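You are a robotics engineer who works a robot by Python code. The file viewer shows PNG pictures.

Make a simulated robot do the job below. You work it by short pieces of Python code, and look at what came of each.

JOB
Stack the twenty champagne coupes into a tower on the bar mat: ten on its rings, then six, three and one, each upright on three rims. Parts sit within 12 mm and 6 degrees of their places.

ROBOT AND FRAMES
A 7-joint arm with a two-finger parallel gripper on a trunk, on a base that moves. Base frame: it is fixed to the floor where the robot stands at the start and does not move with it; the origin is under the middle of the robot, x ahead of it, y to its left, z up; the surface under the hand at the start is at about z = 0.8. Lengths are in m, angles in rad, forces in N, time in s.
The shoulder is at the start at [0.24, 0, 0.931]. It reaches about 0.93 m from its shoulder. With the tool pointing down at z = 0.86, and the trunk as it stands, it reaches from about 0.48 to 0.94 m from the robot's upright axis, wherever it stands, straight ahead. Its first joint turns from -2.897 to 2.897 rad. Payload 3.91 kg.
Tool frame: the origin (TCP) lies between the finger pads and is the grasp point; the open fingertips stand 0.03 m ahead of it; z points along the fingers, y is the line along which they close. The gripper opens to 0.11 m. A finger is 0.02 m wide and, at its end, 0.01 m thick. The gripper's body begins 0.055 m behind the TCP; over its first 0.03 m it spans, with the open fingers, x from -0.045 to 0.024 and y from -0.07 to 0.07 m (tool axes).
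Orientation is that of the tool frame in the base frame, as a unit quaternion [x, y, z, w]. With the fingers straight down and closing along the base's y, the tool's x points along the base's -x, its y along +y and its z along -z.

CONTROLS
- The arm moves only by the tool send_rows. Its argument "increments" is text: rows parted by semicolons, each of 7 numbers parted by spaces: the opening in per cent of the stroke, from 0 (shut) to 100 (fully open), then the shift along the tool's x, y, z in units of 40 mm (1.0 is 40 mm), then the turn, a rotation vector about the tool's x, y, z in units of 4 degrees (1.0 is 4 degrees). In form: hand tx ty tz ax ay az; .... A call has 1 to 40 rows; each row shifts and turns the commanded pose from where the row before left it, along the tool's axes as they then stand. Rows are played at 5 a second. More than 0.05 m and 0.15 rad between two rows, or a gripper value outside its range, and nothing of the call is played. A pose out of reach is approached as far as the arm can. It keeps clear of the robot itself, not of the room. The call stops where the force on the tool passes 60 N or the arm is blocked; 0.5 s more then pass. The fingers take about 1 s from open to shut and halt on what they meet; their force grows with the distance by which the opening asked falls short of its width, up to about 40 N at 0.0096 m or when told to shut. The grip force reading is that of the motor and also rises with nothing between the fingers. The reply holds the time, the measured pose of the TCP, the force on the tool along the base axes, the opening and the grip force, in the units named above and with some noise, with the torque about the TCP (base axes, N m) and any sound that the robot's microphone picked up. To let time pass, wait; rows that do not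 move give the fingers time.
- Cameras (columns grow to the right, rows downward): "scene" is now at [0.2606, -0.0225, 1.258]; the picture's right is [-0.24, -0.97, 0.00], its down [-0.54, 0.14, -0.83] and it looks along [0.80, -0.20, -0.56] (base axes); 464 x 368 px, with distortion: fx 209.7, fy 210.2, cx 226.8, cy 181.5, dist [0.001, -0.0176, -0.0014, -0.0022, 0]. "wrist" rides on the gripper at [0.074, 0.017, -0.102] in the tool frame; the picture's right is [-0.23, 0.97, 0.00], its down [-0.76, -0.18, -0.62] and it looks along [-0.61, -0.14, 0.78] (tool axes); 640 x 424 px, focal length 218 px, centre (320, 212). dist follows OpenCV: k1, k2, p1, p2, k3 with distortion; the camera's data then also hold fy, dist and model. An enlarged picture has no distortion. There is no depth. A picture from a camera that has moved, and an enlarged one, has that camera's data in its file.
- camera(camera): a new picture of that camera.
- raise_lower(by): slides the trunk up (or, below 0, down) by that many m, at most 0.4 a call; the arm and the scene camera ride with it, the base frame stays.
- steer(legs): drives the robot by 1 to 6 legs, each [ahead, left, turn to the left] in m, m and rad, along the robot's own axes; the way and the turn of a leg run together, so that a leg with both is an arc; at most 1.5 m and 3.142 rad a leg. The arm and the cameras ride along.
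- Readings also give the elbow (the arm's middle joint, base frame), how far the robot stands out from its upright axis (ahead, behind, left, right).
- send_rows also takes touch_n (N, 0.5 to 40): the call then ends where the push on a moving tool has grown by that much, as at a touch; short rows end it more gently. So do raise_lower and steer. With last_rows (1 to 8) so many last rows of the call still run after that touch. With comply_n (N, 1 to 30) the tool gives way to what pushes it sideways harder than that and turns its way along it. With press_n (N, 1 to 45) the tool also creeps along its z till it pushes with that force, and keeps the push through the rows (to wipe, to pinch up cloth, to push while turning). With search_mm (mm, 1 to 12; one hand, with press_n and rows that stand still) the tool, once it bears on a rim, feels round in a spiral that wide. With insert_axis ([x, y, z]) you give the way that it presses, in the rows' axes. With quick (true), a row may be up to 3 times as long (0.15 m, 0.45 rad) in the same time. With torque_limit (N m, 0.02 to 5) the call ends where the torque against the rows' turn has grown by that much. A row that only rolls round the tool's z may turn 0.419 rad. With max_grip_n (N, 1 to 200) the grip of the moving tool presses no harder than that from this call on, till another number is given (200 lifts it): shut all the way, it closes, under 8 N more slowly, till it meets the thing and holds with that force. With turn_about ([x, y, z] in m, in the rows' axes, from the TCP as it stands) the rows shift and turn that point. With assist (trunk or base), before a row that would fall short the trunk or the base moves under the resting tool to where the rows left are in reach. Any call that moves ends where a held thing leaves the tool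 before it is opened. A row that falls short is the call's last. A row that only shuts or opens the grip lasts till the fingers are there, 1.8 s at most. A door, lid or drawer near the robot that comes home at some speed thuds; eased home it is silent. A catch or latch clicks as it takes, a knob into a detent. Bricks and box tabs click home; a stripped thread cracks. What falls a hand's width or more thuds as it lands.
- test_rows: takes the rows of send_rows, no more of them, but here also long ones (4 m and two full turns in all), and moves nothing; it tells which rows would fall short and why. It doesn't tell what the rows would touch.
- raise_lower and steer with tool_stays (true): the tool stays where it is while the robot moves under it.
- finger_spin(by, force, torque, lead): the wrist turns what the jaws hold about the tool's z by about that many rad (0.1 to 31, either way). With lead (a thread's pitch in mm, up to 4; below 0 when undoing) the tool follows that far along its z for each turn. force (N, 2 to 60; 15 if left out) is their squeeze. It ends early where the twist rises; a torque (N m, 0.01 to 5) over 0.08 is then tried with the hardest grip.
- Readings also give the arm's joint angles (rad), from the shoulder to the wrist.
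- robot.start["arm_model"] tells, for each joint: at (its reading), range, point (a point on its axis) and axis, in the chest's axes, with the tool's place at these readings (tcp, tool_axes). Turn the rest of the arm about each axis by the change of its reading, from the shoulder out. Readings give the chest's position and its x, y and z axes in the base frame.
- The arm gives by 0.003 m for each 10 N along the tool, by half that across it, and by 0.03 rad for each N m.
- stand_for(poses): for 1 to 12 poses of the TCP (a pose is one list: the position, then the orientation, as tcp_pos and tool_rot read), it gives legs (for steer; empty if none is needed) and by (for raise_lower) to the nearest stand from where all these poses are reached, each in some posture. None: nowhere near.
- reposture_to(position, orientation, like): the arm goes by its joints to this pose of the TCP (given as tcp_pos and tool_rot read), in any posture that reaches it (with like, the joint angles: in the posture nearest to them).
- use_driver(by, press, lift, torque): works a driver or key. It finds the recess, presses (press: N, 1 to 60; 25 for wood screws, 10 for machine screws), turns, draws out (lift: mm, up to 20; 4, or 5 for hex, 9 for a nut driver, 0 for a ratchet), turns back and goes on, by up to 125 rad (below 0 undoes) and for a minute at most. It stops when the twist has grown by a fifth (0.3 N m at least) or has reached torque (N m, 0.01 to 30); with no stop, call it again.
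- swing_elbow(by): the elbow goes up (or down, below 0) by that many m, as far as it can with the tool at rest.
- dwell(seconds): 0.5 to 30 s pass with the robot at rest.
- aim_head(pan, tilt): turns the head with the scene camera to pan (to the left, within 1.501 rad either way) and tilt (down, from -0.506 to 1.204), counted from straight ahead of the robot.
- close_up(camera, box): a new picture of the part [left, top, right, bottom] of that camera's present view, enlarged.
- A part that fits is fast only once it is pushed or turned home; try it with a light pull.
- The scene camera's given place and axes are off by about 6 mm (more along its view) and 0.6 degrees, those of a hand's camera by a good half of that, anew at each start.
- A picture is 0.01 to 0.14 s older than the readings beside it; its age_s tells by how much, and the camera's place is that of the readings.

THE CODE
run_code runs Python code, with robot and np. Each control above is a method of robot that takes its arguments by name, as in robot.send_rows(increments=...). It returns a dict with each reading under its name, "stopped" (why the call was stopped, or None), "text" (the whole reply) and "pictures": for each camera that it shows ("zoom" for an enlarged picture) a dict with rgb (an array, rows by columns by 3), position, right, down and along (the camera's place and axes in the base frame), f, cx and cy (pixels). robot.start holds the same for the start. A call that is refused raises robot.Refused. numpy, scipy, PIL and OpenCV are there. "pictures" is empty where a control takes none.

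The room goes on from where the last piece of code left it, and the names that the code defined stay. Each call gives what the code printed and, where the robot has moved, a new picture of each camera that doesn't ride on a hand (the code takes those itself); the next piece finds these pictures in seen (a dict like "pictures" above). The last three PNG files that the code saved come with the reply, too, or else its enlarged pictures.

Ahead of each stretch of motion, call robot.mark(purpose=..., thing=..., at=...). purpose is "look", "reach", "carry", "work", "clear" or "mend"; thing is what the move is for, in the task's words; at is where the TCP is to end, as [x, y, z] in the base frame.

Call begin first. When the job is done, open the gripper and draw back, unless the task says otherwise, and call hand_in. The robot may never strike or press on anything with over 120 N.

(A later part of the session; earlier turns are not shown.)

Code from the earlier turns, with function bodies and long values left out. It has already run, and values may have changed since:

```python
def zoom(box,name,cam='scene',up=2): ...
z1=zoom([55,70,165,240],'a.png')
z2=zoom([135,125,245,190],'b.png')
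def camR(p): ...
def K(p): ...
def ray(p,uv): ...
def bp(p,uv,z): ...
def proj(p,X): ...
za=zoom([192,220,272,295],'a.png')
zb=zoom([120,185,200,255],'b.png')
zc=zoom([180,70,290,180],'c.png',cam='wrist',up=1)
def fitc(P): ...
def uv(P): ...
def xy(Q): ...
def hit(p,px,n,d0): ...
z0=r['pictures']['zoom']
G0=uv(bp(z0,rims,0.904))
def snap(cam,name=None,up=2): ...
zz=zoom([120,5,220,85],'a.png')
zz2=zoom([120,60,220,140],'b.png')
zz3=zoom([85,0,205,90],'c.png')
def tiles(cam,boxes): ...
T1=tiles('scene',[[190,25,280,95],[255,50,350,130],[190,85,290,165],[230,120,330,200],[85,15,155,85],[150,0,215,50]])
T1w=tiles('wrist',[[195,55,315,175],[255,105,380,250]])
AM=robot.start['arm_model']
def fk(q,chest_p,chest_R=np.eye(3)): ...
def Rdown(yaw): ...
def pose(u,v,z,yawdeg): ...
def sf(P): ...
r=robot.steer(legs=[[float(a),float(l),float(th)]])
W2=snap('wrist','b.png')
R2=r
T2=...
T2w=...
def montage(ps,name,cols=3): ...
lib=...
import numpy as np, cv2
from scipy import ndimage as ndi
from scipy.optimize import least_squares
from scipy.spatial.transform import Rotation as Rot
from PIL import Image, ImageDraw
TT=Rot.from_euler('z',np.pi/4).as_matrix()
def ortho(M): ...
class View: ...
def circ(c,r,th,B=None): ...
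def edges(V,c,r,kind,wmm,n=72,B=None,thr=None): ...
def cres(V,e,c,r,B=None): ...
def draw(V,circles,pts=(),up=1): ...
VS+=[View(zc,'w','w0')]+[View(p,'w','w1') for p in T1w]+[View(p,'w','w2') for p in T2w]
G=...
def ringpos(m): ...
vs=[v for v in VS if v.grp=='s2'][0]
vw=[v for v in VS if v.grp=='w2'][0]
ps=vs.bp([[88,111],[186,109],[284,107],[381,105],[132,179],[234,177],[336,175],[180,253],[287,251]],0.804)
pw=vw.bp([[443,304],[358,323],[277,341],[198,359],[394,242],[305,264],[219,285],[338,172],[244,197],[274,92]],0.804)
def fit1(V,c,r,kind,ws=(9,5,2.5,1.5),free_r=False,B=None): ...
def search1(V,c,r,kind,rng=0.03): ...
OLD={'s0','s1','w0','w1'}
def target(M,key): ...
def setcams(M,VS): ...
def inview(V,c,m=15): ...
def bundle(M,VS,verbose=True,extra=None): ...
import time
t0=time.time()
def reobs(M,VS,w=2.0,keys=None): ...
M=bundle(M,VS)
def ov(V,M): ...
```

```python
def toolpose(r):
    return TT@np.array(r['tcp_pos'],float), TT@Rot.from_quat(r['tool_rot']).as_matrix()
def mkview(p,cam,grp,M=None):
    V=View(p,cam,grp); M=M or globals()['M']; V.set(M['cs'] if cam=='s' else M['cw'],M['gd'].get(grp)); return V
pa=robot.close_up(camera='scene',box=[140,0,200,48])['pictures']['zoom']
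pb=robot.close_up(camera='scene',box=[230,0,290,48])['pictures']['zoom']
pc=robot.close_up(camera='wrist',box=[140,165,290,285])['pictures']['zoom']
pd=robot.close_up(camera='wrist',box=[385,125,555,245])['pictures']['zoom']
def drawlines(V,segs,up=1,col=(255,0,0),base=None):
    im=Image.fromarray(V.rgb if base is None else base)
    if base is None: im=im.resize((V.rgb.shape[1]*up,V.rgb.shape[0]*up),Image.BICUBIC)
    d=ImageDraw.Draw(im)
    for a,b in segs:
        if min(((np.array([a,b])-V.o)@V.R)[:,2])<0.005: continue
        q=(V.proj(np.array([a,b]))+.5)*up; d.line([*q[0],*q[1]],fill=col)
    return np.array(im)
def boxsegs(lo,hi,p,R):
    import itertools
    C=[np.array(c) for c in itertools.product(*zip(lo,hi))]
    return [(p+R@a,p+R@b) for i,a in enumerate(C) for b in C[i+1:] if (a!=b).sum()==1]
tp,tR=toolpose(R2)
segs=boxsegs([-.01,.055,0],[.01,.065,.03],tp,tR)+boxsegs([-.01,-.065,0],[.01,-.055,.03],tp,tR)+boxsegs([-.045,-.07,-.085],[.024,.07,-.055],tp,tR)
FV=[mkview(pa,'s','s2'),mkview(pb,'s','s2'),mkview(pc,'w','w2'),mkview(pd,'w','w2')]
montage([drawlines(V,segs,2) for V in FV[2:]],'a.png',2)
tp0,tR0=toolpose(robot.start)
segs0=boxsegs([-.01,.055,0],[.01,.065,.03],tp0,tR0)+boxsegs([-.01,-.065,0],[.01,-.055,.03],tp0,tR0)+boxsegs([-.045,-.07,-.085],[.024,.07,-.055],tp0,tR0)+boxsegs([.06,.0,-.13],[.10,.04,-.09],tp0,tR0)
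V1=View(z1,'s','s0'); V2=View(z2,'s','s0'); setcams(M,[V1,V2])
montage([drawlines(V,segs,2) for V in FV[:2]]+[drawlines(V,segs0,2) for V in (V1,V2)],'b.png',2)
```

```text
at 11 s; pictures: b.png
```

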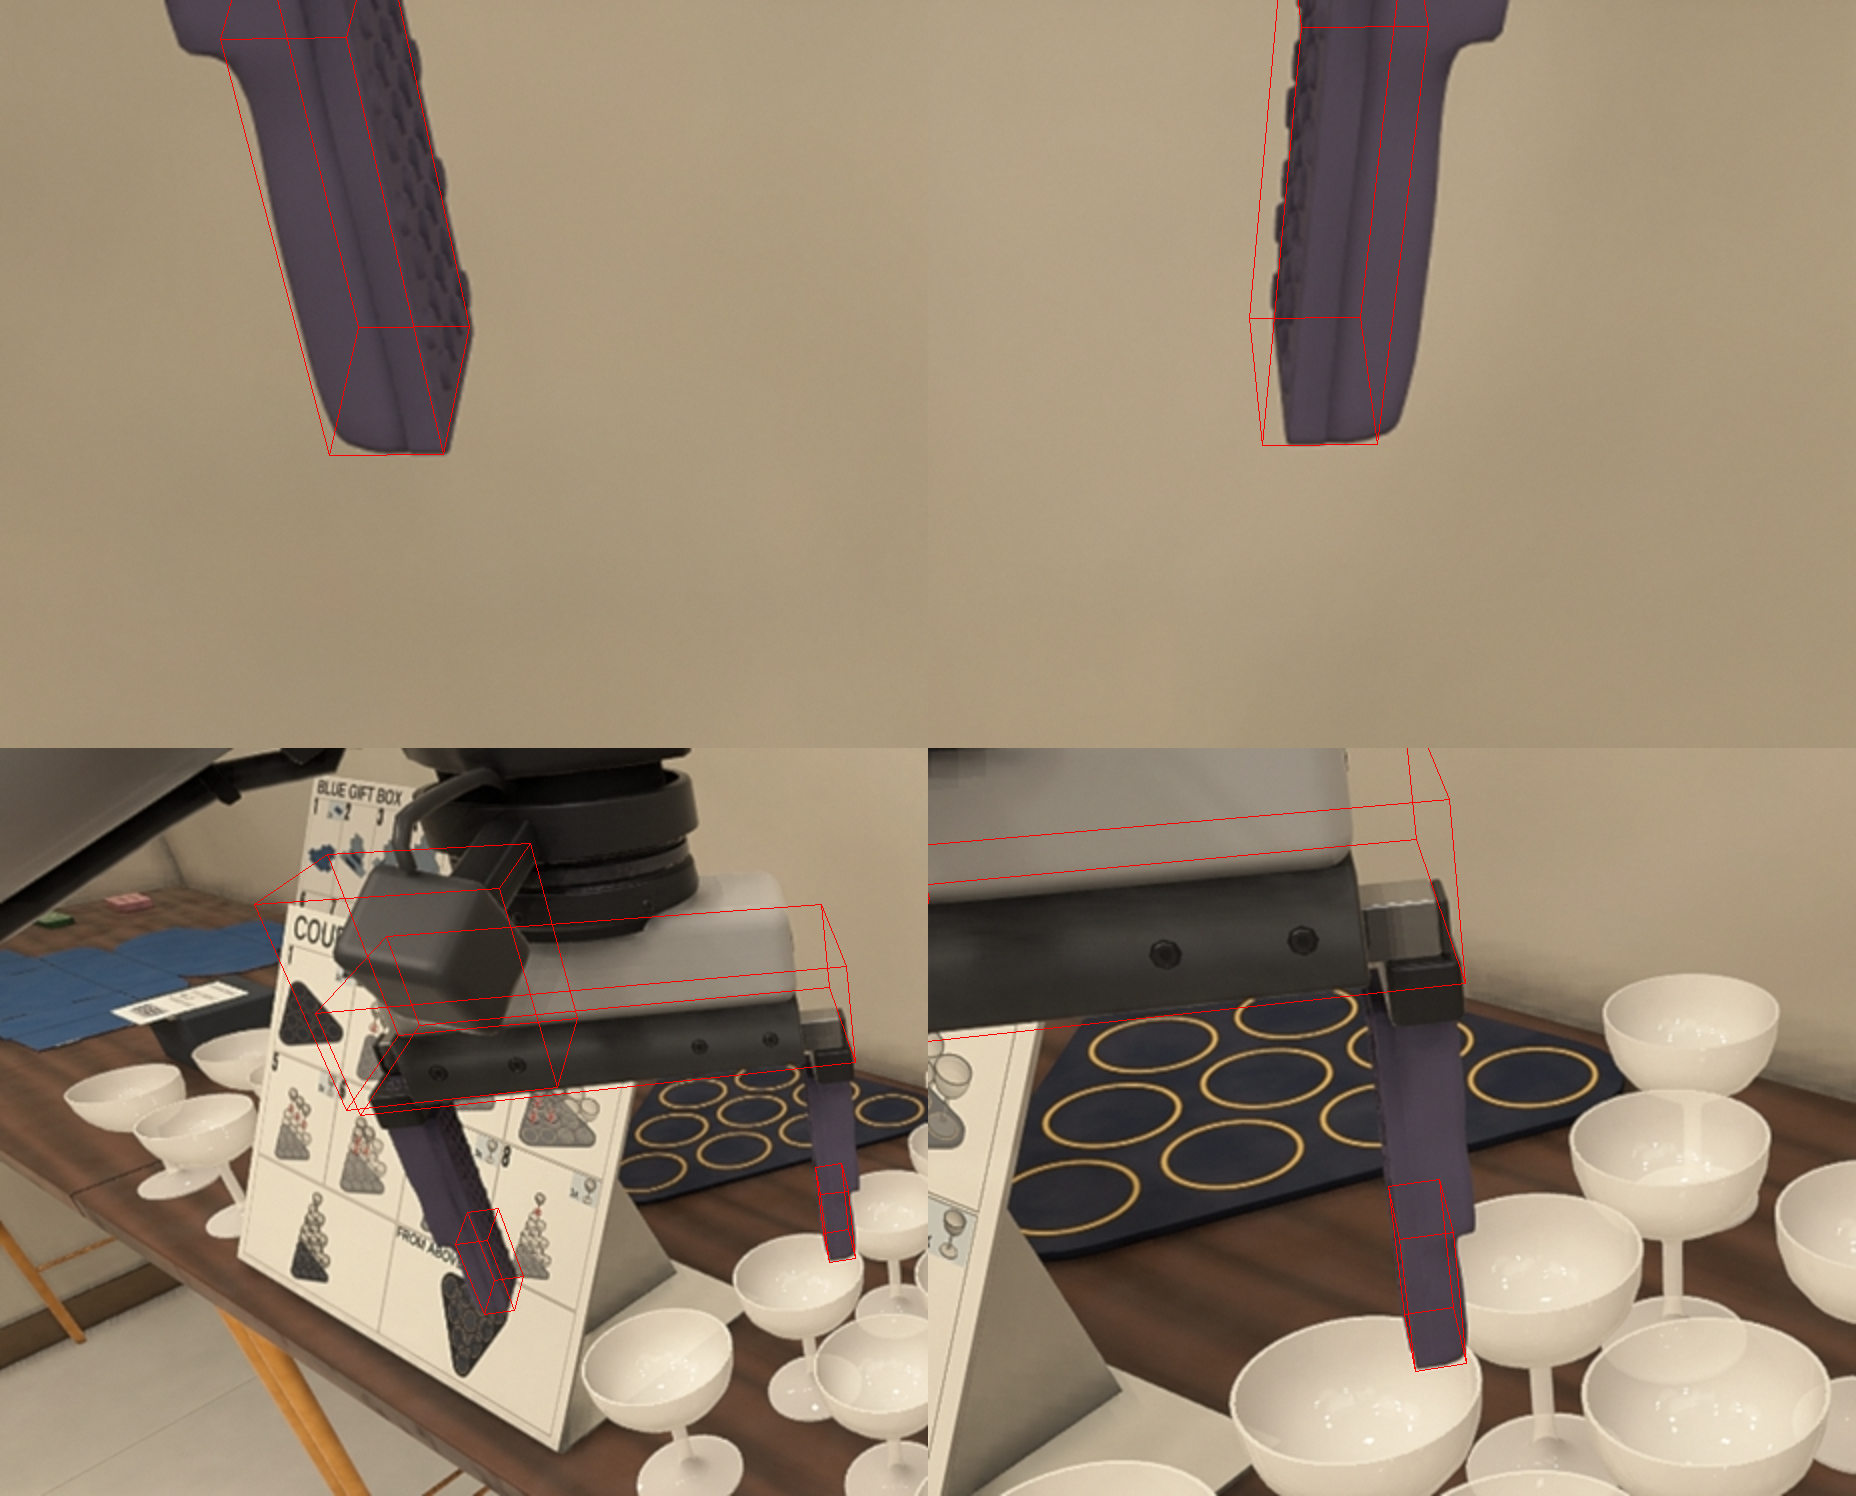

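View /workdir/runs/start0/a.png

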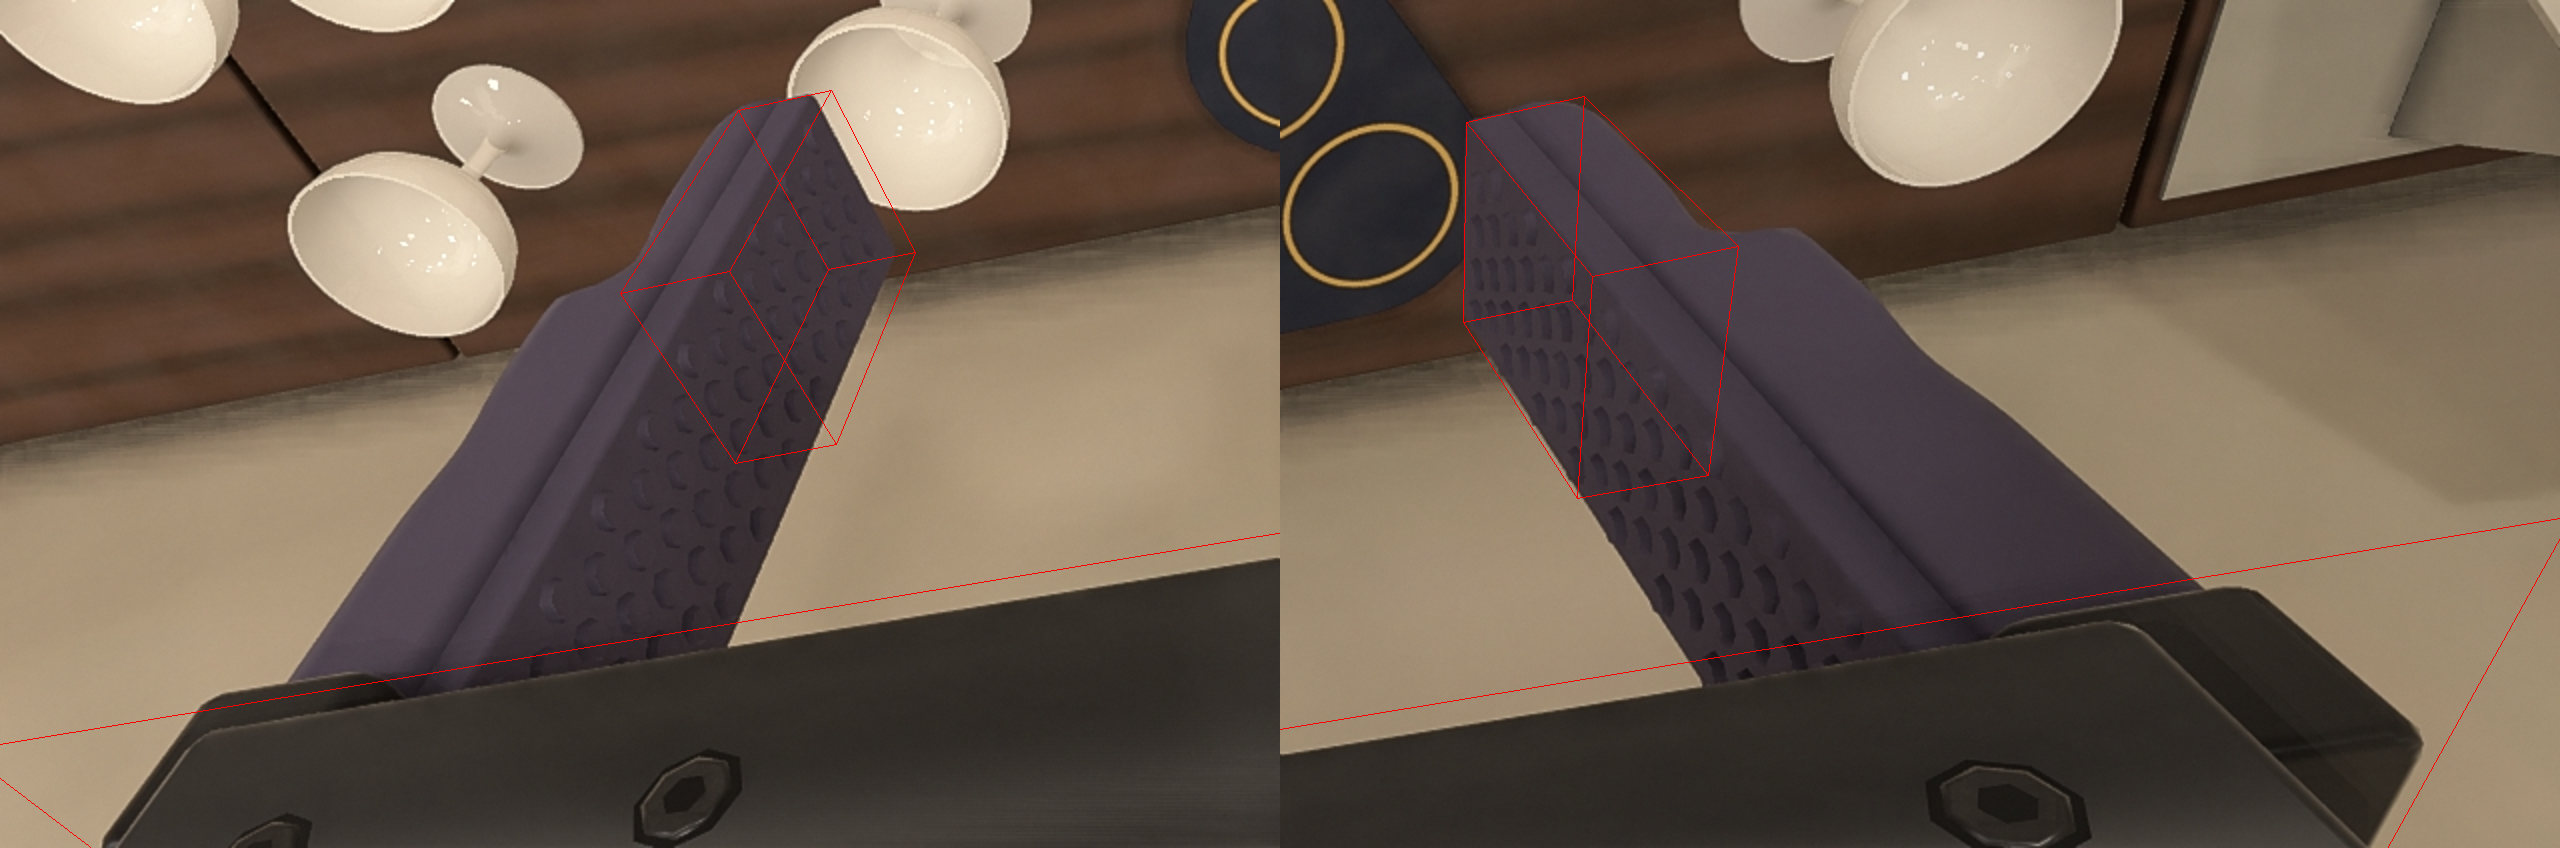

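```python
def tri(obs):
    A=np.zeros((3,3)); b=np.zeros(3)
    for V,px in obs:
        d=V.ray(px)[0]; d/=np.linalg.norm(d); Pm=np.eye(3)-np.outer(d,d); A+=Pm; b+=Pm@V.o
    X=np.linalg.solve(A,b); return X,[np.round(V.proj(X)[0]-px,1) for V,px in obs]
setcams(M,VS)
s2=[V for V in VS if V.grp=='s2']; w2=[V for V in VS if V.grp=='w2']
Vzz=View(zz,'s','s1'); Vzz2=View(zz2,'s','s1'); Vzz3=View(zz3,'s','s1'); setcams(M,[Vzz,Vzz2,Vzz3]); VW2=mkview(W2,'w','w2')
print('card top right',tri([(s2[3],np.array([1484-1392,153])),(w2[4],np.array([951-640,615-424])),(Vzz,np.array([860,487])/2)]))
print('card top left',tri([(s2[8],np.array([357,1007-748])),(Vzz,np.array([123,5])/2)]))
print('card bottom',Vzz2.bp(np.array([[72,250],[638,747]])/2,0.8),'base plate',VW2.bp(np.array([[468,129],[835,24],[530,98],[752,35]])/2,0.802))
print('back edge',s2[0].bp([[20,45],[440,45]],0.7995),VW2.bp(np.array([[500,407],[380,428],[1000,314]])/2,0.7995))
print('card2',VW2.bp(np.array([[1057,163],[1010,307]])/2,0.8))
lib2=r'''
AXS=np.array([np.array(a)/np.linalg.norm(a) for a in AM['axis']]); PTS=np.array(AM['point']); Q0=np.array(AM['at']); QR=np.array(AM['range'])
def rod(a,t):
    Kx=np.array([[0,-a[2],a[1]],[a[2],0,-a[0]],[-a[1],a[0],0]]); return np.eye(3)+np.sin(t)*Kx+(1-np.cos(t))*Kx@Kx
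TA=ortho(np.array(AM['tool_axes']).T)
def FK(q,ch):
    R=ch[1].copy(); t=ch[0].copy(); pts=[]; ax=[]
    for i in range(7):
        pts.append(R@PTS[i]+t); ax.append(R@AXS[i]); Ri=rod(AXS[i],q[i]-Q0[i]); t=t+R@(PTS[i]-Ri@PTS[i]); R=R@Ri
    return np.array(pts),np.array(ax),R@np.array(AM['tcp'])+t,R@TA
def chest(r): return TT@np.array(r['chest position']),TT@ortho(np.array(r['chest axes']).T)
def swivel(pts):
    S,E,W=pts[1],pts[3],pts[5]; n=(W-S)/np.linalg.norm(W-S); up=np.array([0,0,1.])-n[2]*n; up/=np.linalg.norm(up); left=np.cross(up,n)
    return np.arctan2((E-S)@left,(E-S)@up)
def IK(p,R,q,ch,sw=None,it=40,lim=True):
    q=np.array(q,float)
    for k in range(it):
        pts,ax,tp,tR=FK(q,ch); e=np.r_[p-tp,Rot.from_matrix(R@tR.T).as_rotvec()*0.3]
        J=np.r_[np.cross(ax,tp-pts).T,ax.T*0.3]
        if sw is not None:
            s0=swivel(pts); Js=np.zeros(7)
            for j in range(4):
                d=np.zeros(7); d[j]=1e-5; Js[j]=(swivel(FK(q+d,ch)[0])-s0)/1e-5
            J=np.r_[J,Js[None]*0.1]; e=np.r_[e,(sw-s0)*0.1]
        if np.linalg.norm(e)<1e-5: break
        for _ in range(3):
            dq=J.T@np.linalg.solve(J@J.T+1e-5*np.eye(len(e)),e)
            bad=((q>=QR[:,1]-1e-6)&(dq>0))|((q<=QR[:,0]+1e-6)&(dq<0))
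            if not lim or not bad.any(): break
            J=J.copy(); J[:,bad]=0
        q=q+dq*min(1,0.3/max(np.abs(dq).max(),1e-9))
        if lim: q=np.clip(q,QR[:,0],QR[:,1])
    return q,np.linalg.norm(e[:6])
def Rt(psi,lam=0.):
    return Rot.from_euler('ZY',[psi,-lam],degrees=True).as_matrix()@np.diag([-1.,1,-1])
'''
open('lib2.py','w').write(lib2); exec(lib2)
CH=chest(R2); q2=np.array(R2['joint angles']); print(FK(q2,CH)[2],toolpose(R2)[0],np.degrees(swivel(FK(q2,CH)[0])))
RP=ringpos(M['mat']); print(RP)
def show(name,c,z,psi,lam,sws=(20,40,60,80)):
    R=Rt(psi,lam); p=np.r_[c,z]-R[:,2]*0.015
    for sw in sws:
        q,e=IK(p,R,q2,CH,np.radians(sw),it=80,lim=False); pts=FK(q,CH)[0]
        print(name,psi,lam,'sw',sw,np.round(q,2),'elbow',np.round(pts[3],2),'LIM' if ((q<QR[:,0])|(q>QR[:,1])).any() else '', 'err' if e>1e-3 else '')
show('A1',RP[0],.912,48,20); show('B1',RP[4],.912,10,0); show('D',RP[9],.912,0,0); show('g8',M['G'][8],.905,0,20); show('g0',M['G'][0],.905,0,0); show('g14',M['G'][14],.905,90,0); show('top',RP[5],1.23,30,0)
```

```text
card top right (array([0.565 , 0.6227, 1.0644]), [array([-0.4,  1.8]), array([0.1, 2.8]), array([-0.3, -0.5])])
card top left (array([0.5702, 1.0424, 1.0646]), [array([-0.8,  2.2]), array([ 0.8, -0.6])])
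card bottom [[0.422  1.0494 0.8   ]
 [0.4194 0.6288 0.8   ]] base plate [[0.6068 0.6223 0.802 ]
 [0.6125 1.0437 0.802 ]
 [0.5963 0.7055 0.802 ]
 [0.6009 0.9576 0.802 ]]
back edge [[1.0077 1.0525 0.7995]
 [1.0018 0.6589 0.7995]] [[0.9972 0.4829 0.7995]
 [0.9903 0.2459 0.7995]
 [1.0111 1.3028 0.7995]]
card2 [[0.809  1.3178 0.8   ]
 [1.002  1.3142 0.8   ]]
[0.6794 0.8173 1.3227] [0.6788 0.8179 1.3237] 87.40211639340676
[[0.922  0.9798]
 [0.9229 0.8928]
 [0.9239 0.8057]
 [0.9249 0.7187]
 [0.8471 0.9355]
 [0.848  0.8484]
 [0.849  0.7614]
 [0.7721 0.8911]
 [0.7731 0.8041]
 [0.6972 0.8467]]
A1 48 20 sw 20 [-0.6   2.28  2.67  1.71  1.1   0.58  1.69] elbow [0.62 0.95 1.37] LIM 
A1 48 20 sw 40 [-0.86  2.12  2.29  1.71  1.43  0.83  1.57] elbow [0.59 1.02 1.33]  
A1 48 20 sw 60 [-1.01  1.9   1.99  1.71  1.66  1.1   1.56] elbow [0.58 1.07 1.26]  
A1 48 20 sw 80 [-1.09  1.65  1.75  1.71  1.87  1.36  1.62] elbow [0.56 1.1  1.18]  
B1 10 0 sw 20 [-0.67  2.34  2.64  1.8   0.57  0.69  2.81] elbow [0.59 0.96 1.39] LIM 
B1 10 0 sw 40 [-0.94  2.17  2.25  1.8   0.98  0.88  2.54] elbow [0.57 1.03 1.35] LIM 
B1 10 0 sw 60 [-1.09  1.93  1.96  1.8   1.27  1.13  2.4 ] elbow [0.55 1.08 1.28]  
B1 10 0 sw 80 [-1.17  1.67  1.73  1.8   1.51  1.4   2.35] elbow [0.54 1.11 1.19]  
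D 0 0 sw 20 [-0.76  2.56  2.48  2.36  0.89  0.45  2.48] elbow [0.54 0.93 1.45] LIM 
D 0 0 sw 40 [-1.09  2.31  2.1   2.36  1.26  0.74  2.21] elbow [0.52 1.03 1.39] LIM 
D 0 0 sw 60 [-1.24  2.01  1.87  2.36  1.45  1.05  2.12] elbow [0.5  1.1  1.31]  
D 0 0 sw 80 [-1.32  1.7   1.72  2.36  1.59  1.38  2.1 ] elbow [0.49 1.13 1.2 ]  
g8 0 20 sw 20 [0.08 2.34 2.65 1.88 1.26 0.5  1.62] elbow [0.64 0.76 1.39] LIM 
g8 0 20 sw 40 [-0.2   2.16  2.27  1.88  1.53  0.78  1.54] elbow [0.68 0.83 1.34]  
g8 0 20 sw 60 [-0.36  1.92  1.98  1.88  1.73  1.06  1.56] elbow [0.7  0.89 1.27]  
g8 0 20 sw 80 [-0.45  1.65  1.76  1.88  1.91  1.33  1.64] elbow [0.7  0.92 1.18]  
g0 0 0 sw 20 [0.58 2.59 2.43 2.56 1.18 0.38 0.78] elbow [0.53 0.66 1.45] LIM 
g0 0 0 sw 40 [0.24 2.33 2.07 2.56 1.43 0.7  0.61] elbow [0.62 0.7  1.4 ] LIM 
g0 0 0 sw 60 [0.08 2.02 1.88 2.56 1.55 1.03 0.57] elbow [0.69 0.74 1.31]  
g0 0 0 sw 80 [-0.    1.7   1.75  2.56  1.65  1.37  0.58] elbow [0.72 0.76 1.2 ]  
g14 90 0 sw 20 [-1.88  2.54  2.49  2.38  0.95  0.43  1.98] elbow [0.32 1.02 1.44] LIM 
g14 90 0 sw 40 [-2.2   2.3   2.11  2.38  1.3   0.73  1.72] elbow [0.22 1.04 1.39] LIM 
g14 90 0 sw 60 [-2.37  2.    1.89  2.38  1.48  1.04  1.65] elbow [0.15 1.05 1.3 ]  
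g14 90 0 sw 80 [-2.45  1.69  1.74  2.38  1.61  1.37  1.64] elbow [0.11 1.05 1.2 ]  
top 30 0 sw 20 [-0.81  2.76  2.22  1.54  0.3   1.37  2.48] elbow [0.49 0.89 1.49] LIM 
top 30 0 sw 40 [-1.02  2.54  1.78  1.54  0.59  1.48  2.26] elbow [0.5  0.96 1.45] LIM 
top 30 0 sw 60 [-1.05  2.3   1.51  1.54  0.84  1.64  2.07] elbow [0.53 1.01 1.4 ] LIM 
top 30 0 sw 80 [-1.    2.06  1.29  1.54  1.07  1.84  1.93] elbow [0.56 1.04 1.34]
at 11 s; pictures: none, as the robot has not moved
```

```python
lib3=r'''
GH=0.105; GR=0.042
def prof(z):
    z=np.asarray(z,float)
    return np.where(z>0.061,np.maximum(GR*np.sqrt(np.clip(1-((GH-z)/0.046)**2,0,1)),0.005),np.where(z<0.003,0.0335,np.where(z<0.012,0.0335-(z-0.003)*3.1,0.005)))
_th=np.linspace(0,2*np.pi,90,endpoint=False)
GP=np.vstack([circ([0,0,z],float(prof(z)),_th if z>0.08 or z<0.004 else _th[::5]) for z in (0,0.003,0.02,0.04,0.062,0.068,0.076,0.085,0.095,0.1,0.105)])
def slab(c0,c1,v0,v1,n=28,m=43):
    a=np.linspace(0,1,n)[:,None]; L=np.array(c0)*(1-a)+np.array(c1)*a
    return np.array([[u,v,z] for u,z in L for v in np.linspace(v0,v1,m)])
CARD=np.vstack([slab((0.419,0.8),(0.567,1.067),0.62,1.048),slab((0.572,1.063),(0.612,0.8),0.62,1.048),slab((0.805,0.8),(0.96,1.08),1.315,1.75),slab((0.96,1.08),(1.0,0.8),1.315,1.75)])
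WALL=1.001
def boxes(w):
    h=w/2
    return [((-.01,h,0),(.01,h+.011,.03)),((-.01,-h-.011,0),(.01,-h,.03)),((-.011,h,-.055),(.011,h+.016,0)),((-.011,-h-.016,-.055),(.011,-h,0)),
            ((-.045,-max(.058,h+.016),-.105),(.024,max(.058,h+.016),-.053)),((.058,-.005,-.14),(.105,.042,-.085)),((0,0,-.175),(.1,.04,-.115)),((-.05,-.05,-.27),(.05,.05,-.1))]
def dbox(P,lo,hi):
    d=np.maximum(np.array(lo)-P,P-np.array(hi)); return np.linalg.norm(np.maximum(d,0),axis=1)+np.minimum(d.max(1),0)
def dseg(P,a,b):
    t=np.clip((P-a)@(b-a)/((b-a)@(b-a)),0,1); return np.linalg.norm(P-a-t[:,None]*(b-a),axis=1)
def obst(skip=(),near=None):
    L=[GP+POS[i] for i in range(20) if i not in skip and (near is None or np.linalg.norm(POS[i][:2]-near[:2])<0.25)]
    return np.vstack(L) if L else np.array([[9.,9,9]])
def handclear(p,R,w,O):
    P=(O-p)@R; P=P[np.abs(P).max(1)<0.35]
    return min(dbox(P,*b).min() for b in boxes(w)) if len(P) else 0.3
def wallclear(p,R,w):
    return min(WALL-(p[0]+np.maximum(R[0]*np.array(lo),R[0]*np.array(hi)).sum()) for lo,hi in boxes(w))
_pz=np.linspace(0,GH,54); _pr=prof(_pz)
_out=np.vstack([np.c_[_pr,_pz],np.c_[np.linspace(0,.0335,12),np.zeros(12)]])
def heldclear(foot,O):
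    P=O-foot; P=np.c_[np.hypot(P[:,0],P[:,1]),P[:,2]]; P=P[(P[:,0]<0.12)&(P[:,1]>-0.08)&(P[:,1]<0.19)]
    if not len(P): return 0.08
    d=np.sqrt(((P[:,None]-_out[None])**2).sum(2)).min(1); ins=(P[:,1]>0)&(P[:,1]<GH)&(P[:,0]<prof(P[:,1]))
    return np.where(ins,-d,d).min()
def armclear(pts,O): return min(dseg(O,pts[1],pts[3]).min()-0.065,dseg(O,pts[3],pts[5]).min()-0.06,np.linalg.norm(O-pts[3],axis=1).min()-0.075)
SC=np.array([1,1,1,0.04/7.2,0.04/7.2])
def smooth(way,rad,vmax=0.21,acc=0.4,vend=None):
    W=np.array(way,float)*SC; pts=[W[0]]
    def line(b):
        a=pts[-1]; n=int(np.linalg.norm(b-a)/0.001)+1
        for k in range(1,n+1): pts.append(a+(b-a)*k/n)
    rads=np.broadcast_to(rad,(max(len(W)-2,0),))
    for i in range(1,len(W)-1):
        l0=np.linalg.norm(W[i]-W[i-1]); l1=np.linalg.norm(W[i+1]-W[i])
        r0=min(rads[i-1],l0*(0.5 if i>1 else 0.8)); r1=min(rads[i-1],l1*(0.5 if i<len(W)-2 else 0.8))
        a=W[i]+(W[i-1]-W[i])/l0*r0; b=W[i]+(W[i+1]-W[i])/l1*r1; line(a)
        for t in np.linspace(0,1,60)[1:]: pts.append((1-t)**2*a+2*t*(1-t)*W[i]+t*t*b)
    line(W[-1]); P=np.array(pts); d=np.diff(P,axis=0); ds=np.linalg.norm(d,axis=1); k=ds>1e-7
    P=np.vstack([P[:1],P[1:][k]]); d=np.diff(P,axis=0); ds=np.linalg.norm(d,axis=1); T=d/ds[:,None]
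    cur=np.r_[0,np.linalg.norm(np.diff(T[:,:3],axis=0),axis=1)/ds[1:],0]
    v=np.minimum(vmax,np.sqrt(0.7/np.maximum(cur,1e-6))); v[0]=v[-1]=0.005
    for i in range(1,len(v)): v[i]=min(v[i],np.sqrt(v[i-1]**2+2*acc*ds[i-1]))
    for i in range(len(v)-2,-1,-1): v[i]=min(v[i],np.sqrt(v[i+1]**2+2*(vend or acc)*ds[i]))
    t=np.r_[0,np.cumsum(2*ds/(v[1:]+v[:-1]))]; n=int(np.ceil(t[-1]/0.2))
    ts=np.linspace(0,t[-1],n+1)
    return np.stack([np.interp(ts,t,P[:,j]) for j in range(5)],1)/SC
def rowsof(path,hand,p0,R0):
    hand=np.broadcast_to(hand,(len(path)-1,)); out=[]; p=p0.copy(); R=R0.copy()
    for s,h in zip(path[1:],hand):
        Rn=Rt(s[3],s[4]); t=np.round(R.T@(s[:3]-p)/0.04,4); a=np.round(Rot.from_matrix(R.T@Rn).as_rotvec()/np.radians(4),4)
        assert np.linalg.norm(t)<1.24 and np.linalg.norm(a)<2.14,(t,a)
        out.append('%.1f '%h+' '.join('%.4f'%x for x in np.r_[t,a])); p=p+R@t*0.04; R=R@Rot.from_rotvec(a*np.radians(4)).as_matrix()
    return out
def angles(R):
    y=R[:,1]; psi=np.degrees(np.arctan2(-y[0],y[1])); f=np.array([np.cos(np.radians(psi)),np.sin(np.radians(psi)),0])
    return psi,np.degrees(np.arctan2(R[:,2]@f,-R[2,2])),np.degrees(np.arcsin(y[2]))
def state(r):
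    p,R=toolpose(r); return np.r_[p,angles(R)[:2]]
def brief(r):
    p,R=toolpose(r); ch=chest(r); q=np.array(r['joint angles']); pts=FK(q,ch)[0]
    ex={k:v for k,v in r.items() if k not in R2.keys() or k=='cut short'}
    print('t',r['t'],'tcp',p,'psi,lam,roll',np.round(angles(R),2),'w',r['width'],'grip',r['grip_force'],'F',r['force'],'| q',np.round(q,2),'elbow',np.round(TT@np.array(r['elbow']),3),'sw %.0f'%np.degrees(swivel(pts)),'chest z %.3f'%ch[0][2],'arm-card %.3f'%armclear(pts,CARD),'STOPPED: '+str(r['stopped']) if r['stopped'] else '',ex or '')
def check(path,w,skip=(),held=None,q=None,sub=3,verbose=True):
    O=obst(skip); w=np.broadcast_to(w,(len(path),)); res=[]
    for k in range(len(path)-1):
        for a in np.arange(1,sub+1)/sub:
            s=path[k]*(1-a)+path[k+1]*a; R=Rt(s[3],s[4]); p=s[:3]; On=O[np.abs(O[:,:2]-p[:2]).max(1)<0.22]
            if not len(On): On=np.array([[9.,9,9]])
            foot=p+R@held-[0,0,GH] if held is not None else None
            res.append([k+a,handclear(p,R,w[k+1],On),handclear(p,R,w[k+1],CARD),wallclear(p,R,w[k+1]),heldclear(foot,On) if held is not None else 1,heldclear(foot,CARD) if held is not None else 1])
    res=np.array(res); arm=[]
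    q=np.array(LAST['joint angles'] if q is None else q); ch=chest(LAST)
    for s in path[1:]:
        q,e=IK(s[:3],Rt(s[3],s[4]),q,ch); pts=FK(q,ch)[0]; arm.append([armclear(pts,CARD),armclear(pts,O),np.degrees(swivel(pts)),e])
    arm=np.array(arm)
    if verbose: print('rows',len(path)-1,' '.join('%s %.4f@%.1f'%(n,res[:,j+1].min(),res[res[:,j+1].argmin(),0]) for j,n in enumerate(['hand-glass','hand-card','wall','held-glass','held-card'])),'| arm-card %.3f arm-glass %.3f sw end %.0f err %.4f'%(arm[:,0].min(),arm[:,1].min(),arm[-1,2],arm[:,3].max()),'q',np.round(q,2))
    return res,arm,q
'''
open('lib3.py','w').write(lib3); exec(lib3)
POS=[np.r_[g,M['zt']] for g in M['G']]; LAST=R2
def tcp_for(foot,psi,lam,hold):   # hold = rim centre in the tool frame
    return np.r_[np.array(foot)+[0,0,GH]-Rt(psi,lam)@np.array(hold),psi,lam]
HOLD=np.array([-0.001,0,0.015])
g=tcp_for(POS[8],40,20,HOLD); s0=state(LAST); print(s0,g)
path=smooth([s0,g+[0,0,0.12,0,0]],0.05)
check(path,0.1,skip=(8,))
check(smooth([s0,g+[0,0,0.12,0,0],g],0.05),0.1,skip=(8,))
rows=rowsof(path,91,*toolpose(LAST)); print(robot.test_rows(increments=';'.join(rows))['text'])
```

```text
[ 0.6788  0.8179  1.3237 -0.2838  0.    ] [ 0.8598  0.5727  0.9182 40.     20.    ]
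rows 15 hand-glass 0.1268@15.0 hand-card 0.1526@11.0 wall 0.0803@15.0 held-glass 1.0000@0.3 held-card 1.0000@0.3 | arm-card 0.112 arm-glass 0.267 sw end 59 err 0.0000 q [-0.29  2.07  1.84  1.72  1.42  1.42  1.07]
rows 17 hand-glass 0.0581@17.0 hand-card 0.1527@10.3 wall 0.0803@15.0 held-glass 1.0000@0.3 held-card 1.0000@0.3 | arm-card 0.084 arm-glass 0.147 sw end 59 err 0.0000 q [-0.22  1.9   2.01  1.73  1.6   1.29  0.96]
every row is in reach
at 11 s; pictures: scene
```

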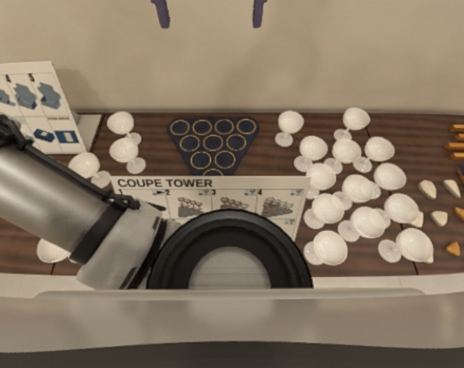

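```python
def mark(purpose,thing,s): robot.mark(purpose=purpose,thing=thing,at=[round(float(x),4) for x in TT.T@np.array(s[:3])])
def run(path,hand,extra=(),base=None,**kw):
    global LAST
    rows=rowsof(path,hand,*(base or toolpose(LAST)))+list(extra)
    assert len(rows)<=40,len(rows)
    r=robot.send_rows(increments=';'.join(rows),**kw); LAST=r; brief(r)
    print('   off target mm',np.round((state(r)-path[-1])*[1e3,1e3,1e3,1,1],2))
    return r
mark('reach','champagne coupe 1',g)
r=run(path,91)
NV=[0]
def look(cam,pts,margin=12,grp=None):
    # enlarged picture of the part of the view that holds these points
    p=robot.camera(camera=cam)['pictures'][cam]; V=mkview(p,cam[0],'x'); H,W=V.g.shape
    q=V.proj(pts); lo=np.clip(q.min(0)-margin,0,[W-20,H-20]); hi=np.clip(q.max(0)+margin,lo+20,[W,H])
    z=robot.close_up(camera=cam,box=[int(lo[0]),int(lo[1]),int(hi[0]),int(hi[1])])['pictures']['zoom']
    NV[0]+=1; grp=grp or '%s_%d'%(cam[0],NV[0])
    return mkview(z,cam[0],grp),mkview(p,cam[0],grp)
Vz,Vf=look('wrist',GP+POS[8])
montage([ov(Vz,M),ov(Vf,M)],'a.png',2)
for k in('rim','foot'):
    c,rr=target(M,(k,8)); f=fit1(Vz,c,rr,'edge',ws=(4,2,1.2)); print(k,(f[0]-c)*1e3,f[2])
```

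```text
t 14.5 tcp [0.858  0.5735 1.0391] psi,lam,roll [40.12 20.05  0.05] w 0.0998 grip 0.2 F [-0.2, 0.5, 0.0] | q [-0.33  1.86  1.64  1.72  1.6   1.63  1.06] elbow [0.702 0.874 1.262] sw 75 chest z 1.161 arm-card 0.083  {"joints allow a turn about the tool's z of": [1.92, -4.014]}
   off target mm [-1.8   0.72  0.86  0.12  0.05]
rim [ 1.0321 -1.008   0.    ] 70
foot [ 0.9032 -1.2221  0.    ] 67
at 14 s; pictures: scene, a.png
```

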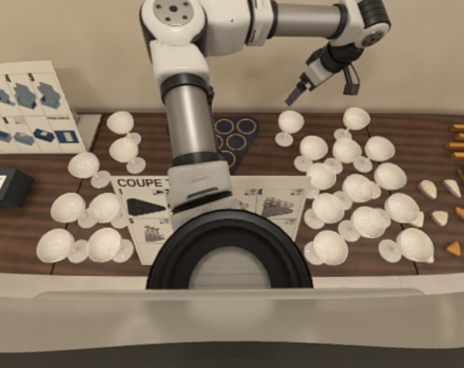

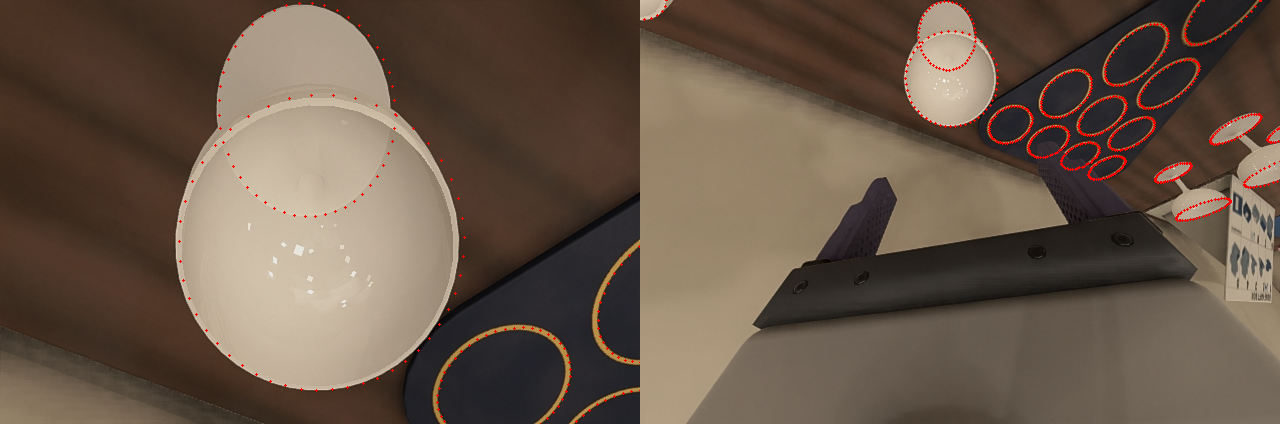

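```python
for k in range(3):
    x=robot.camera(camera='wrist'); print({k:v for k,v in x.items() if k not in('pictures',)},x['pictures']['wrist']['position'],x['pictures']['wrist']['along'])
T3=tiles('scene',[[30,205,130,270],[45,180,135,240],[55,105,150,190],[265,100,400,200]])
VS+=[View(p,'s','s2') for p in T3]
Vr,_=look('wrist',np.vstack([circ([*c,0.807],0.04,_th) for c in RP[:9]]),grp=Vz.grp)
VS+=[Vz,Vr]
setcams(M,VS)
for i in (13,14,15,16):
    for V in VS[-6:-4]:
        c,rr=target(M,('rim',i))
        if inview(V,c):
            c,_=search1(V,c,rr,'edge',0.012); f=fit1(V,c,rr,'edge',ws=(3,2,1.5)); print(i,f[0],f[2])
            if f[2]>40: M['G'][i]=f[0][:2]
t0=time.time(); reobs(M,VS,2.0); M=bundle(M,VS); print(time.time()-t0); print(M['G'][13:]); print(M['gd'])
montage([ov(V,M) for V in VS[-6:]],'a.png',3)
```

```text
{'stopped': None, 'text': 'taken', 'taken': ''} [ 0.9107 -0.1771  1.1076] [ 0.8215 -0.2138 -0.5286]
{'stopped': None, 'text': 'taken', 'taken': ''} [ 0.9107 -0.1771  1.1076] [ 0.8215 -0.2138 -0.5286]
{'stopped': None, 'text': 'taken', 'taken': ''} [ 0.9107 -0.1771  1.1076] [ 0.8215 -0.2138 -0.5286]
13 [0.4602 1.2414 0.9047] 71
14 [0.4614 1.1126 0.9047] 70
15 [0.5627 1.2404 0.9047] 51
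15 [0.5628 1.2404 0.9047] 71
16 [0.5613 1.1352 0.9047] 44
16 [0.5613 1.1354 0.9047] 61
cost 945.10505781109 19211 {'zt': np.float64(0.7982), 'H': np.float64(0.1055), 'R': np.float64(0.0422), 'rf': np.float64(0.0335), 'rr': np.float64(0.0352), 'hm': np.float64(0.0073), 'mat': array([0.8492, 0.8496, 0.0114, 0.0873]), 'cs': array([-0.0022, -0.0072, -0.0005, -0.0137, -0.0023,  0.0063]), 'cw': array([-0.0001,  0.0039, -0.0001,  0.0009, -0.0003,  0.0001]), 'odo': array([-0.0004, -0.0012, -0.0001,  0.0001,  0.    , -0.0005])}
 sd [1.49 0.18 0.07 0.06 0.06 0.07 0.77 0.92 1.53 0.15 1.21 1.2  1.14 0.49 0.98 1.27 0.99 1.07 1.   0.52 1.08 1.24 0.91 0.88 0.18 0.19 0.19 0.66]
83.57306623458862
[[0.4601 1.2435]
 [0.4613 1.1144]
 [0.5629 1.2425]
 [0.5615 1.1371]
 [0.8702 1.161 ]
 [0.7559 1.1252]
 [0.7008 1.238 ]]
{'s0': array([ 0.0001, -0.0006, -0.0001,  0.0003,  0.0004,  0.0002]), 's1': array([-0.0003,  0.0004, -0.0002,  0.    , -0.0007,  0.0003]), 's2': array([ 0.0004,  0.0001,  0.0002,  0.    ,  0.0004, -0.0003]), 'w0': array([-0.0005,  0.0001, -0.0002, -0.0002,  0.0002,  0.0003]), 'w1': array([ 0.0008, -0.    ,  0.    ,  0.0007,  0.0003, -0.0008]), 'w2': array([-0.0002, -0.0001,  0.0001, -0.0005,  0.0007,  0.001 ]), 'w_1': array([-0.0001,  0.0001,  0.0003,  0.0004, -0.0006, -0.0005])}
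at 14 s; pictures: a.png
```

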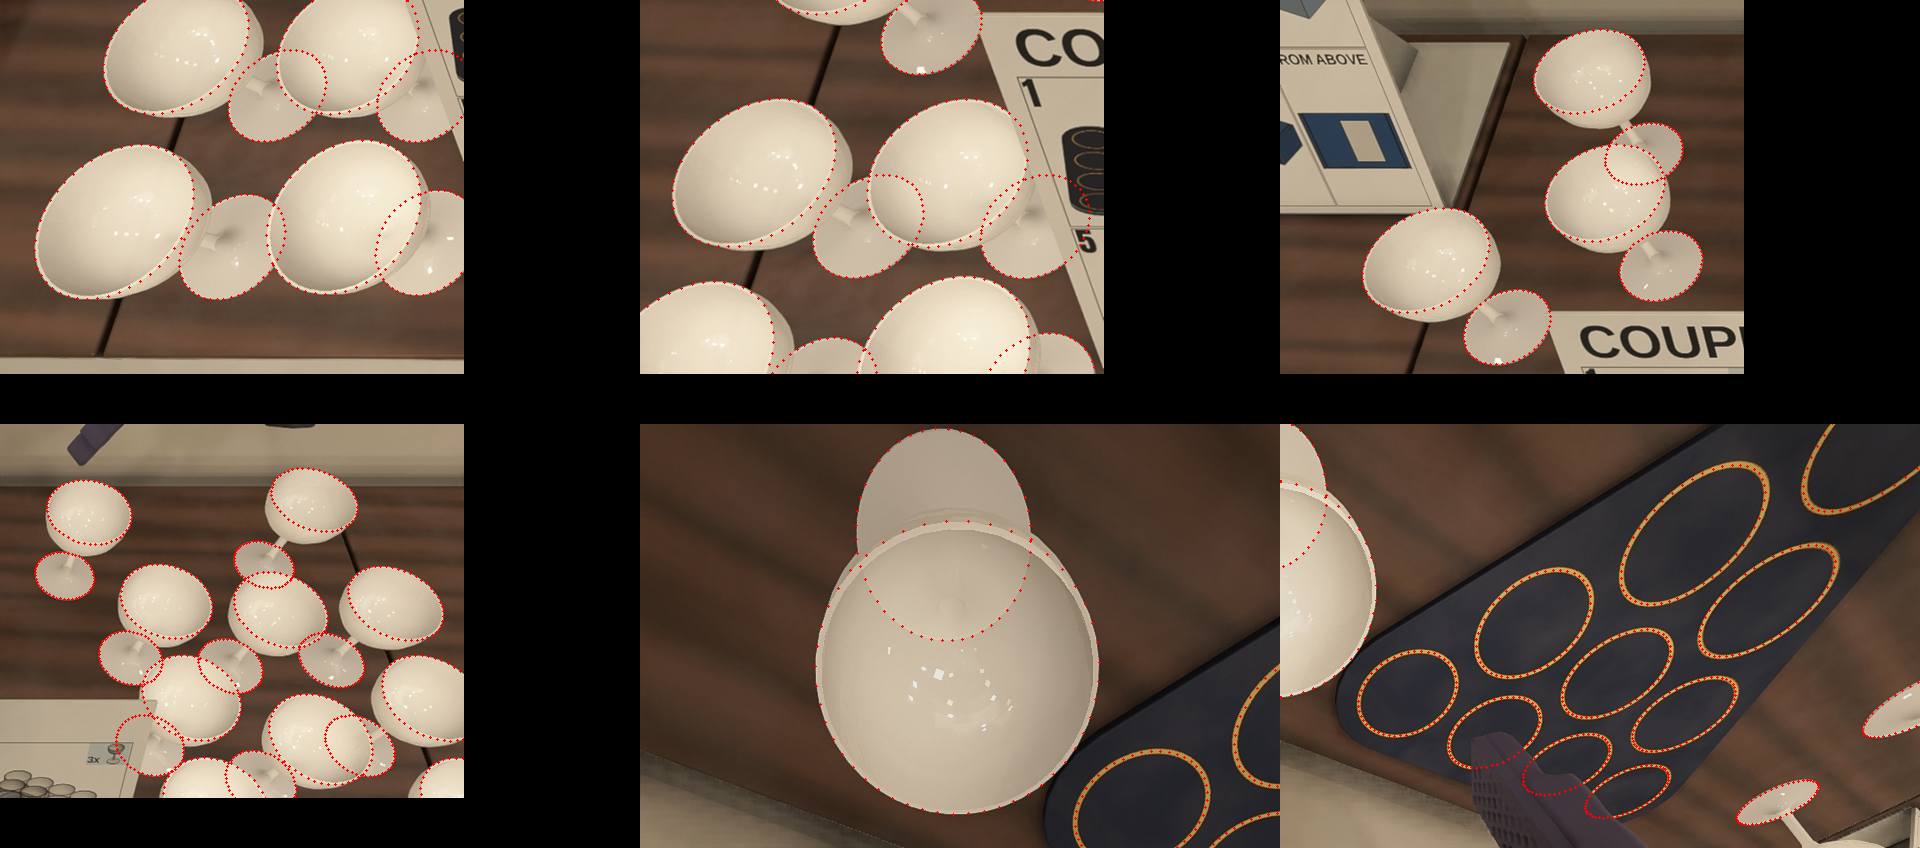

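```python
POS=[np.r_[g,M['zt']] for g in M['G']]; RP=ringpos(M['mat']); GH=0.1053
g=tcp_for(POS[8],40,20,HOLD)
path=smooth([state(LAST),g],0.05,vend=0.15)
check(path,0.1,skip=(8,))
r=run(path,91)
def fitrim3(V,c,R=0.0422,ws=(4,2,1.2,1.0),tilt=False,n=144):
    # rim centre in 3D from the known radius (and its tilt, if asked)
    c=np.array(c,float); B=np.eye(3)
    for w in ws:
        e=edges(V,c,R,'edge',w,n=n,B=B,thr=0.8)
        def f(x):
            Bn=Rot.from_rotvec([x[3]*0.02,x[4]*0.02,0]).as_matrix()@B if tilt else B
            return np.r_[cres(V,e,c+x[:3]*1e-3,R,Bn),x[3:]*0.02]
        s=least_squares(f,np.zeros(5),loss='cauchy',f_scale=w/6); c=c+s.x[:3]*1e-3
        if tilt: B=Rot.from_rotvec([s.x[3]*0.02,s.x[4]*0.02,0]).as_matrix()@B
    return c,B,int((np.abs(s.fun[:-2])<0.3).sum()),e
Vz,Vf=look('wrist',GP+POS[8])
p,R=toolpose(LAST); c,B,n,e=fitrim3(Vz,POS[8]+[0,0,GH]); print('rim',c,(c-POS[8]-[0,0,GH])*1e3,n,'in tool',R.T@(c-p)*1e3)
segs=boxsegs([-.01,.0505,0],[.01,.06,.03],p,R)+boxsegs([-.01,-.06,0],[.01,-.0505,.03],p,R)
montage([drawlines(Vz,segs,1,base=draw(Vz,[(c,0.0422),target(M,('foot',8))],e['px'])),Vf.rgb],'a.png',2)
```

```text
rows 8 hand-glass 0.0584@8.0 hand-card 0.1760@8.0 wall 0.0790@8.0 held-glass 1.0000@0.3 held-card 1.0000@0.3 | arm-card 0.051 arm-glass 0.147 sw end 75 err 0.0000 q [-0.29  1.71  1.82  1.73  1.77  1.49  0.99]
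t 16.3 tcp [0.863  0.5733 0.9157] psi,lam,roll [40.12 20.05  0.05] w 0.0998 grip 0.1 F [0.1, 0.6, 0.0] | q [-0.29  1.71  1.83  1.72  1.77  1.48  0.99] elbow [0.718 0.864 1.202] sw 74 chest z 1.161 arm-card 0.052  {"joints allow a turn about the tool's z of": [1.92, -4.189]}
   off target mm [ 1.97 -0.03 -1.55  0.12  0.05]
rim [0.8659 0.5757 0.9049] [ 0.1583 -1.4395  1.4382] 19 in tool [ 0.1454  0.0701 11.4082]
at 16 s; pictures: scene, a.png
```

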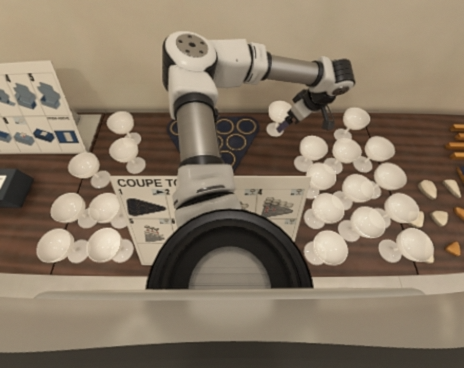

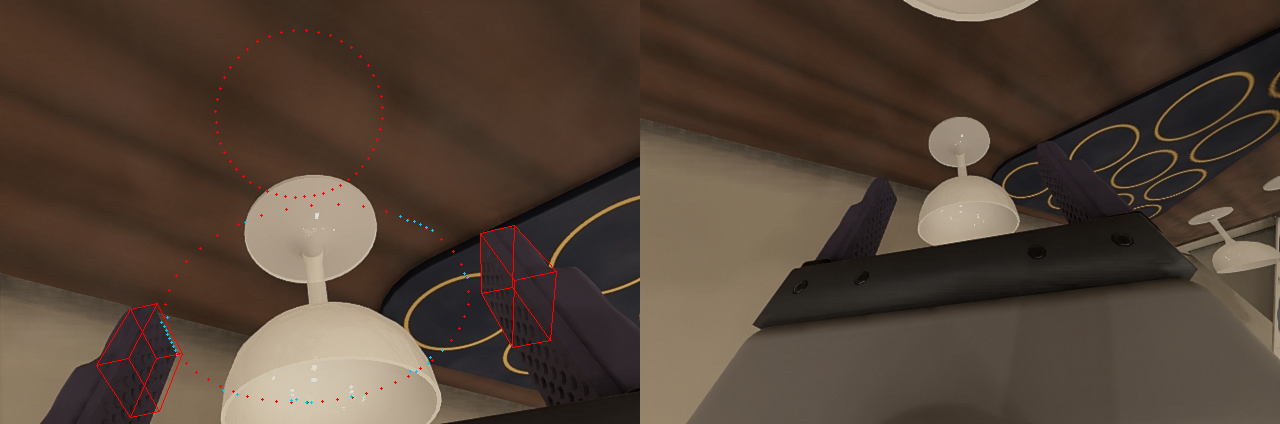

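```python
print(LAST['text'])
Vw,Vf=look('wrist',np.vstack([GP+POS[8],GP+POS[8]+[0.06,0.04,0]]))
c0=Vf.bp([[959-640,142]],M['zt']+0.0015)[0]; print(c0)
f=fit1(Vw,c0,M['rf'],'edge',ws=(6,3,1.5,1)); print('foot',f[0],f[2],(f[0]-POS[8])*1e3)
c,B,n,e=fitrim3(Vw,np.r_[f[0][:2],M['zt']+GH]); print('rim',c,n)
Vs,Vsf=look('scene',np.vstack([GP+POS[8],GP+POS[8]+[0.06,0.04,0]]))
M2=dict(M); M2['G']=M['G'].copy(); M2['G'][8]=f[0][:2]
Vs2,_=look('scene',np.vstack([GP+POS[i] for i in range(13)]))
montage([ov(Vw,M2),ov(Vf,M2),ov(Vs,M2),ov(Vs2,M2)],'a.png',2)
```

```text
t: 16.3
tcp_pos: [1.0156, -0.2049, 0.9157]
tool_rot: [0.042, 0.984, -0.007, 0.174]
force: [0.1, 0.6, 0.0]
moment: [-0.02, 0.0, 0.01]
width: 0.0998
grip_force: 0.1
joint angles: [-0.288, 1.709, 1.827, 1.717, 1.768, 1.485, 0.988]
elbow: [1.1184, 0.1033, 1.2021]
joints allow a turn about the tool's z of: [1.92, -4.189]
trunk travel left (down, up): [-0.678, 0.005]
robot x, y, heading: [0.6519, 0.4789, -0.792]
stands out: [0.794, 0.34, 0.34, 0.34]
chest position: [0.7495, 0.3775, 1.161]
chest axes: [[0.7039, -0.7103, -0.0001], [0.7103, 0.7039, 0.0001], [0.0, -0.0001, 1.0]]
head pan, tilt: [0.0, 1.098]
[0.9106 0.6053 0.7997]
foot [0.9133 0.6068 0.7997] 49 [47.566  29.5863  1.5   ]
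rim [0.9131 0.6067 0.905 ] 93
at 16 s; pictures: a.png
```

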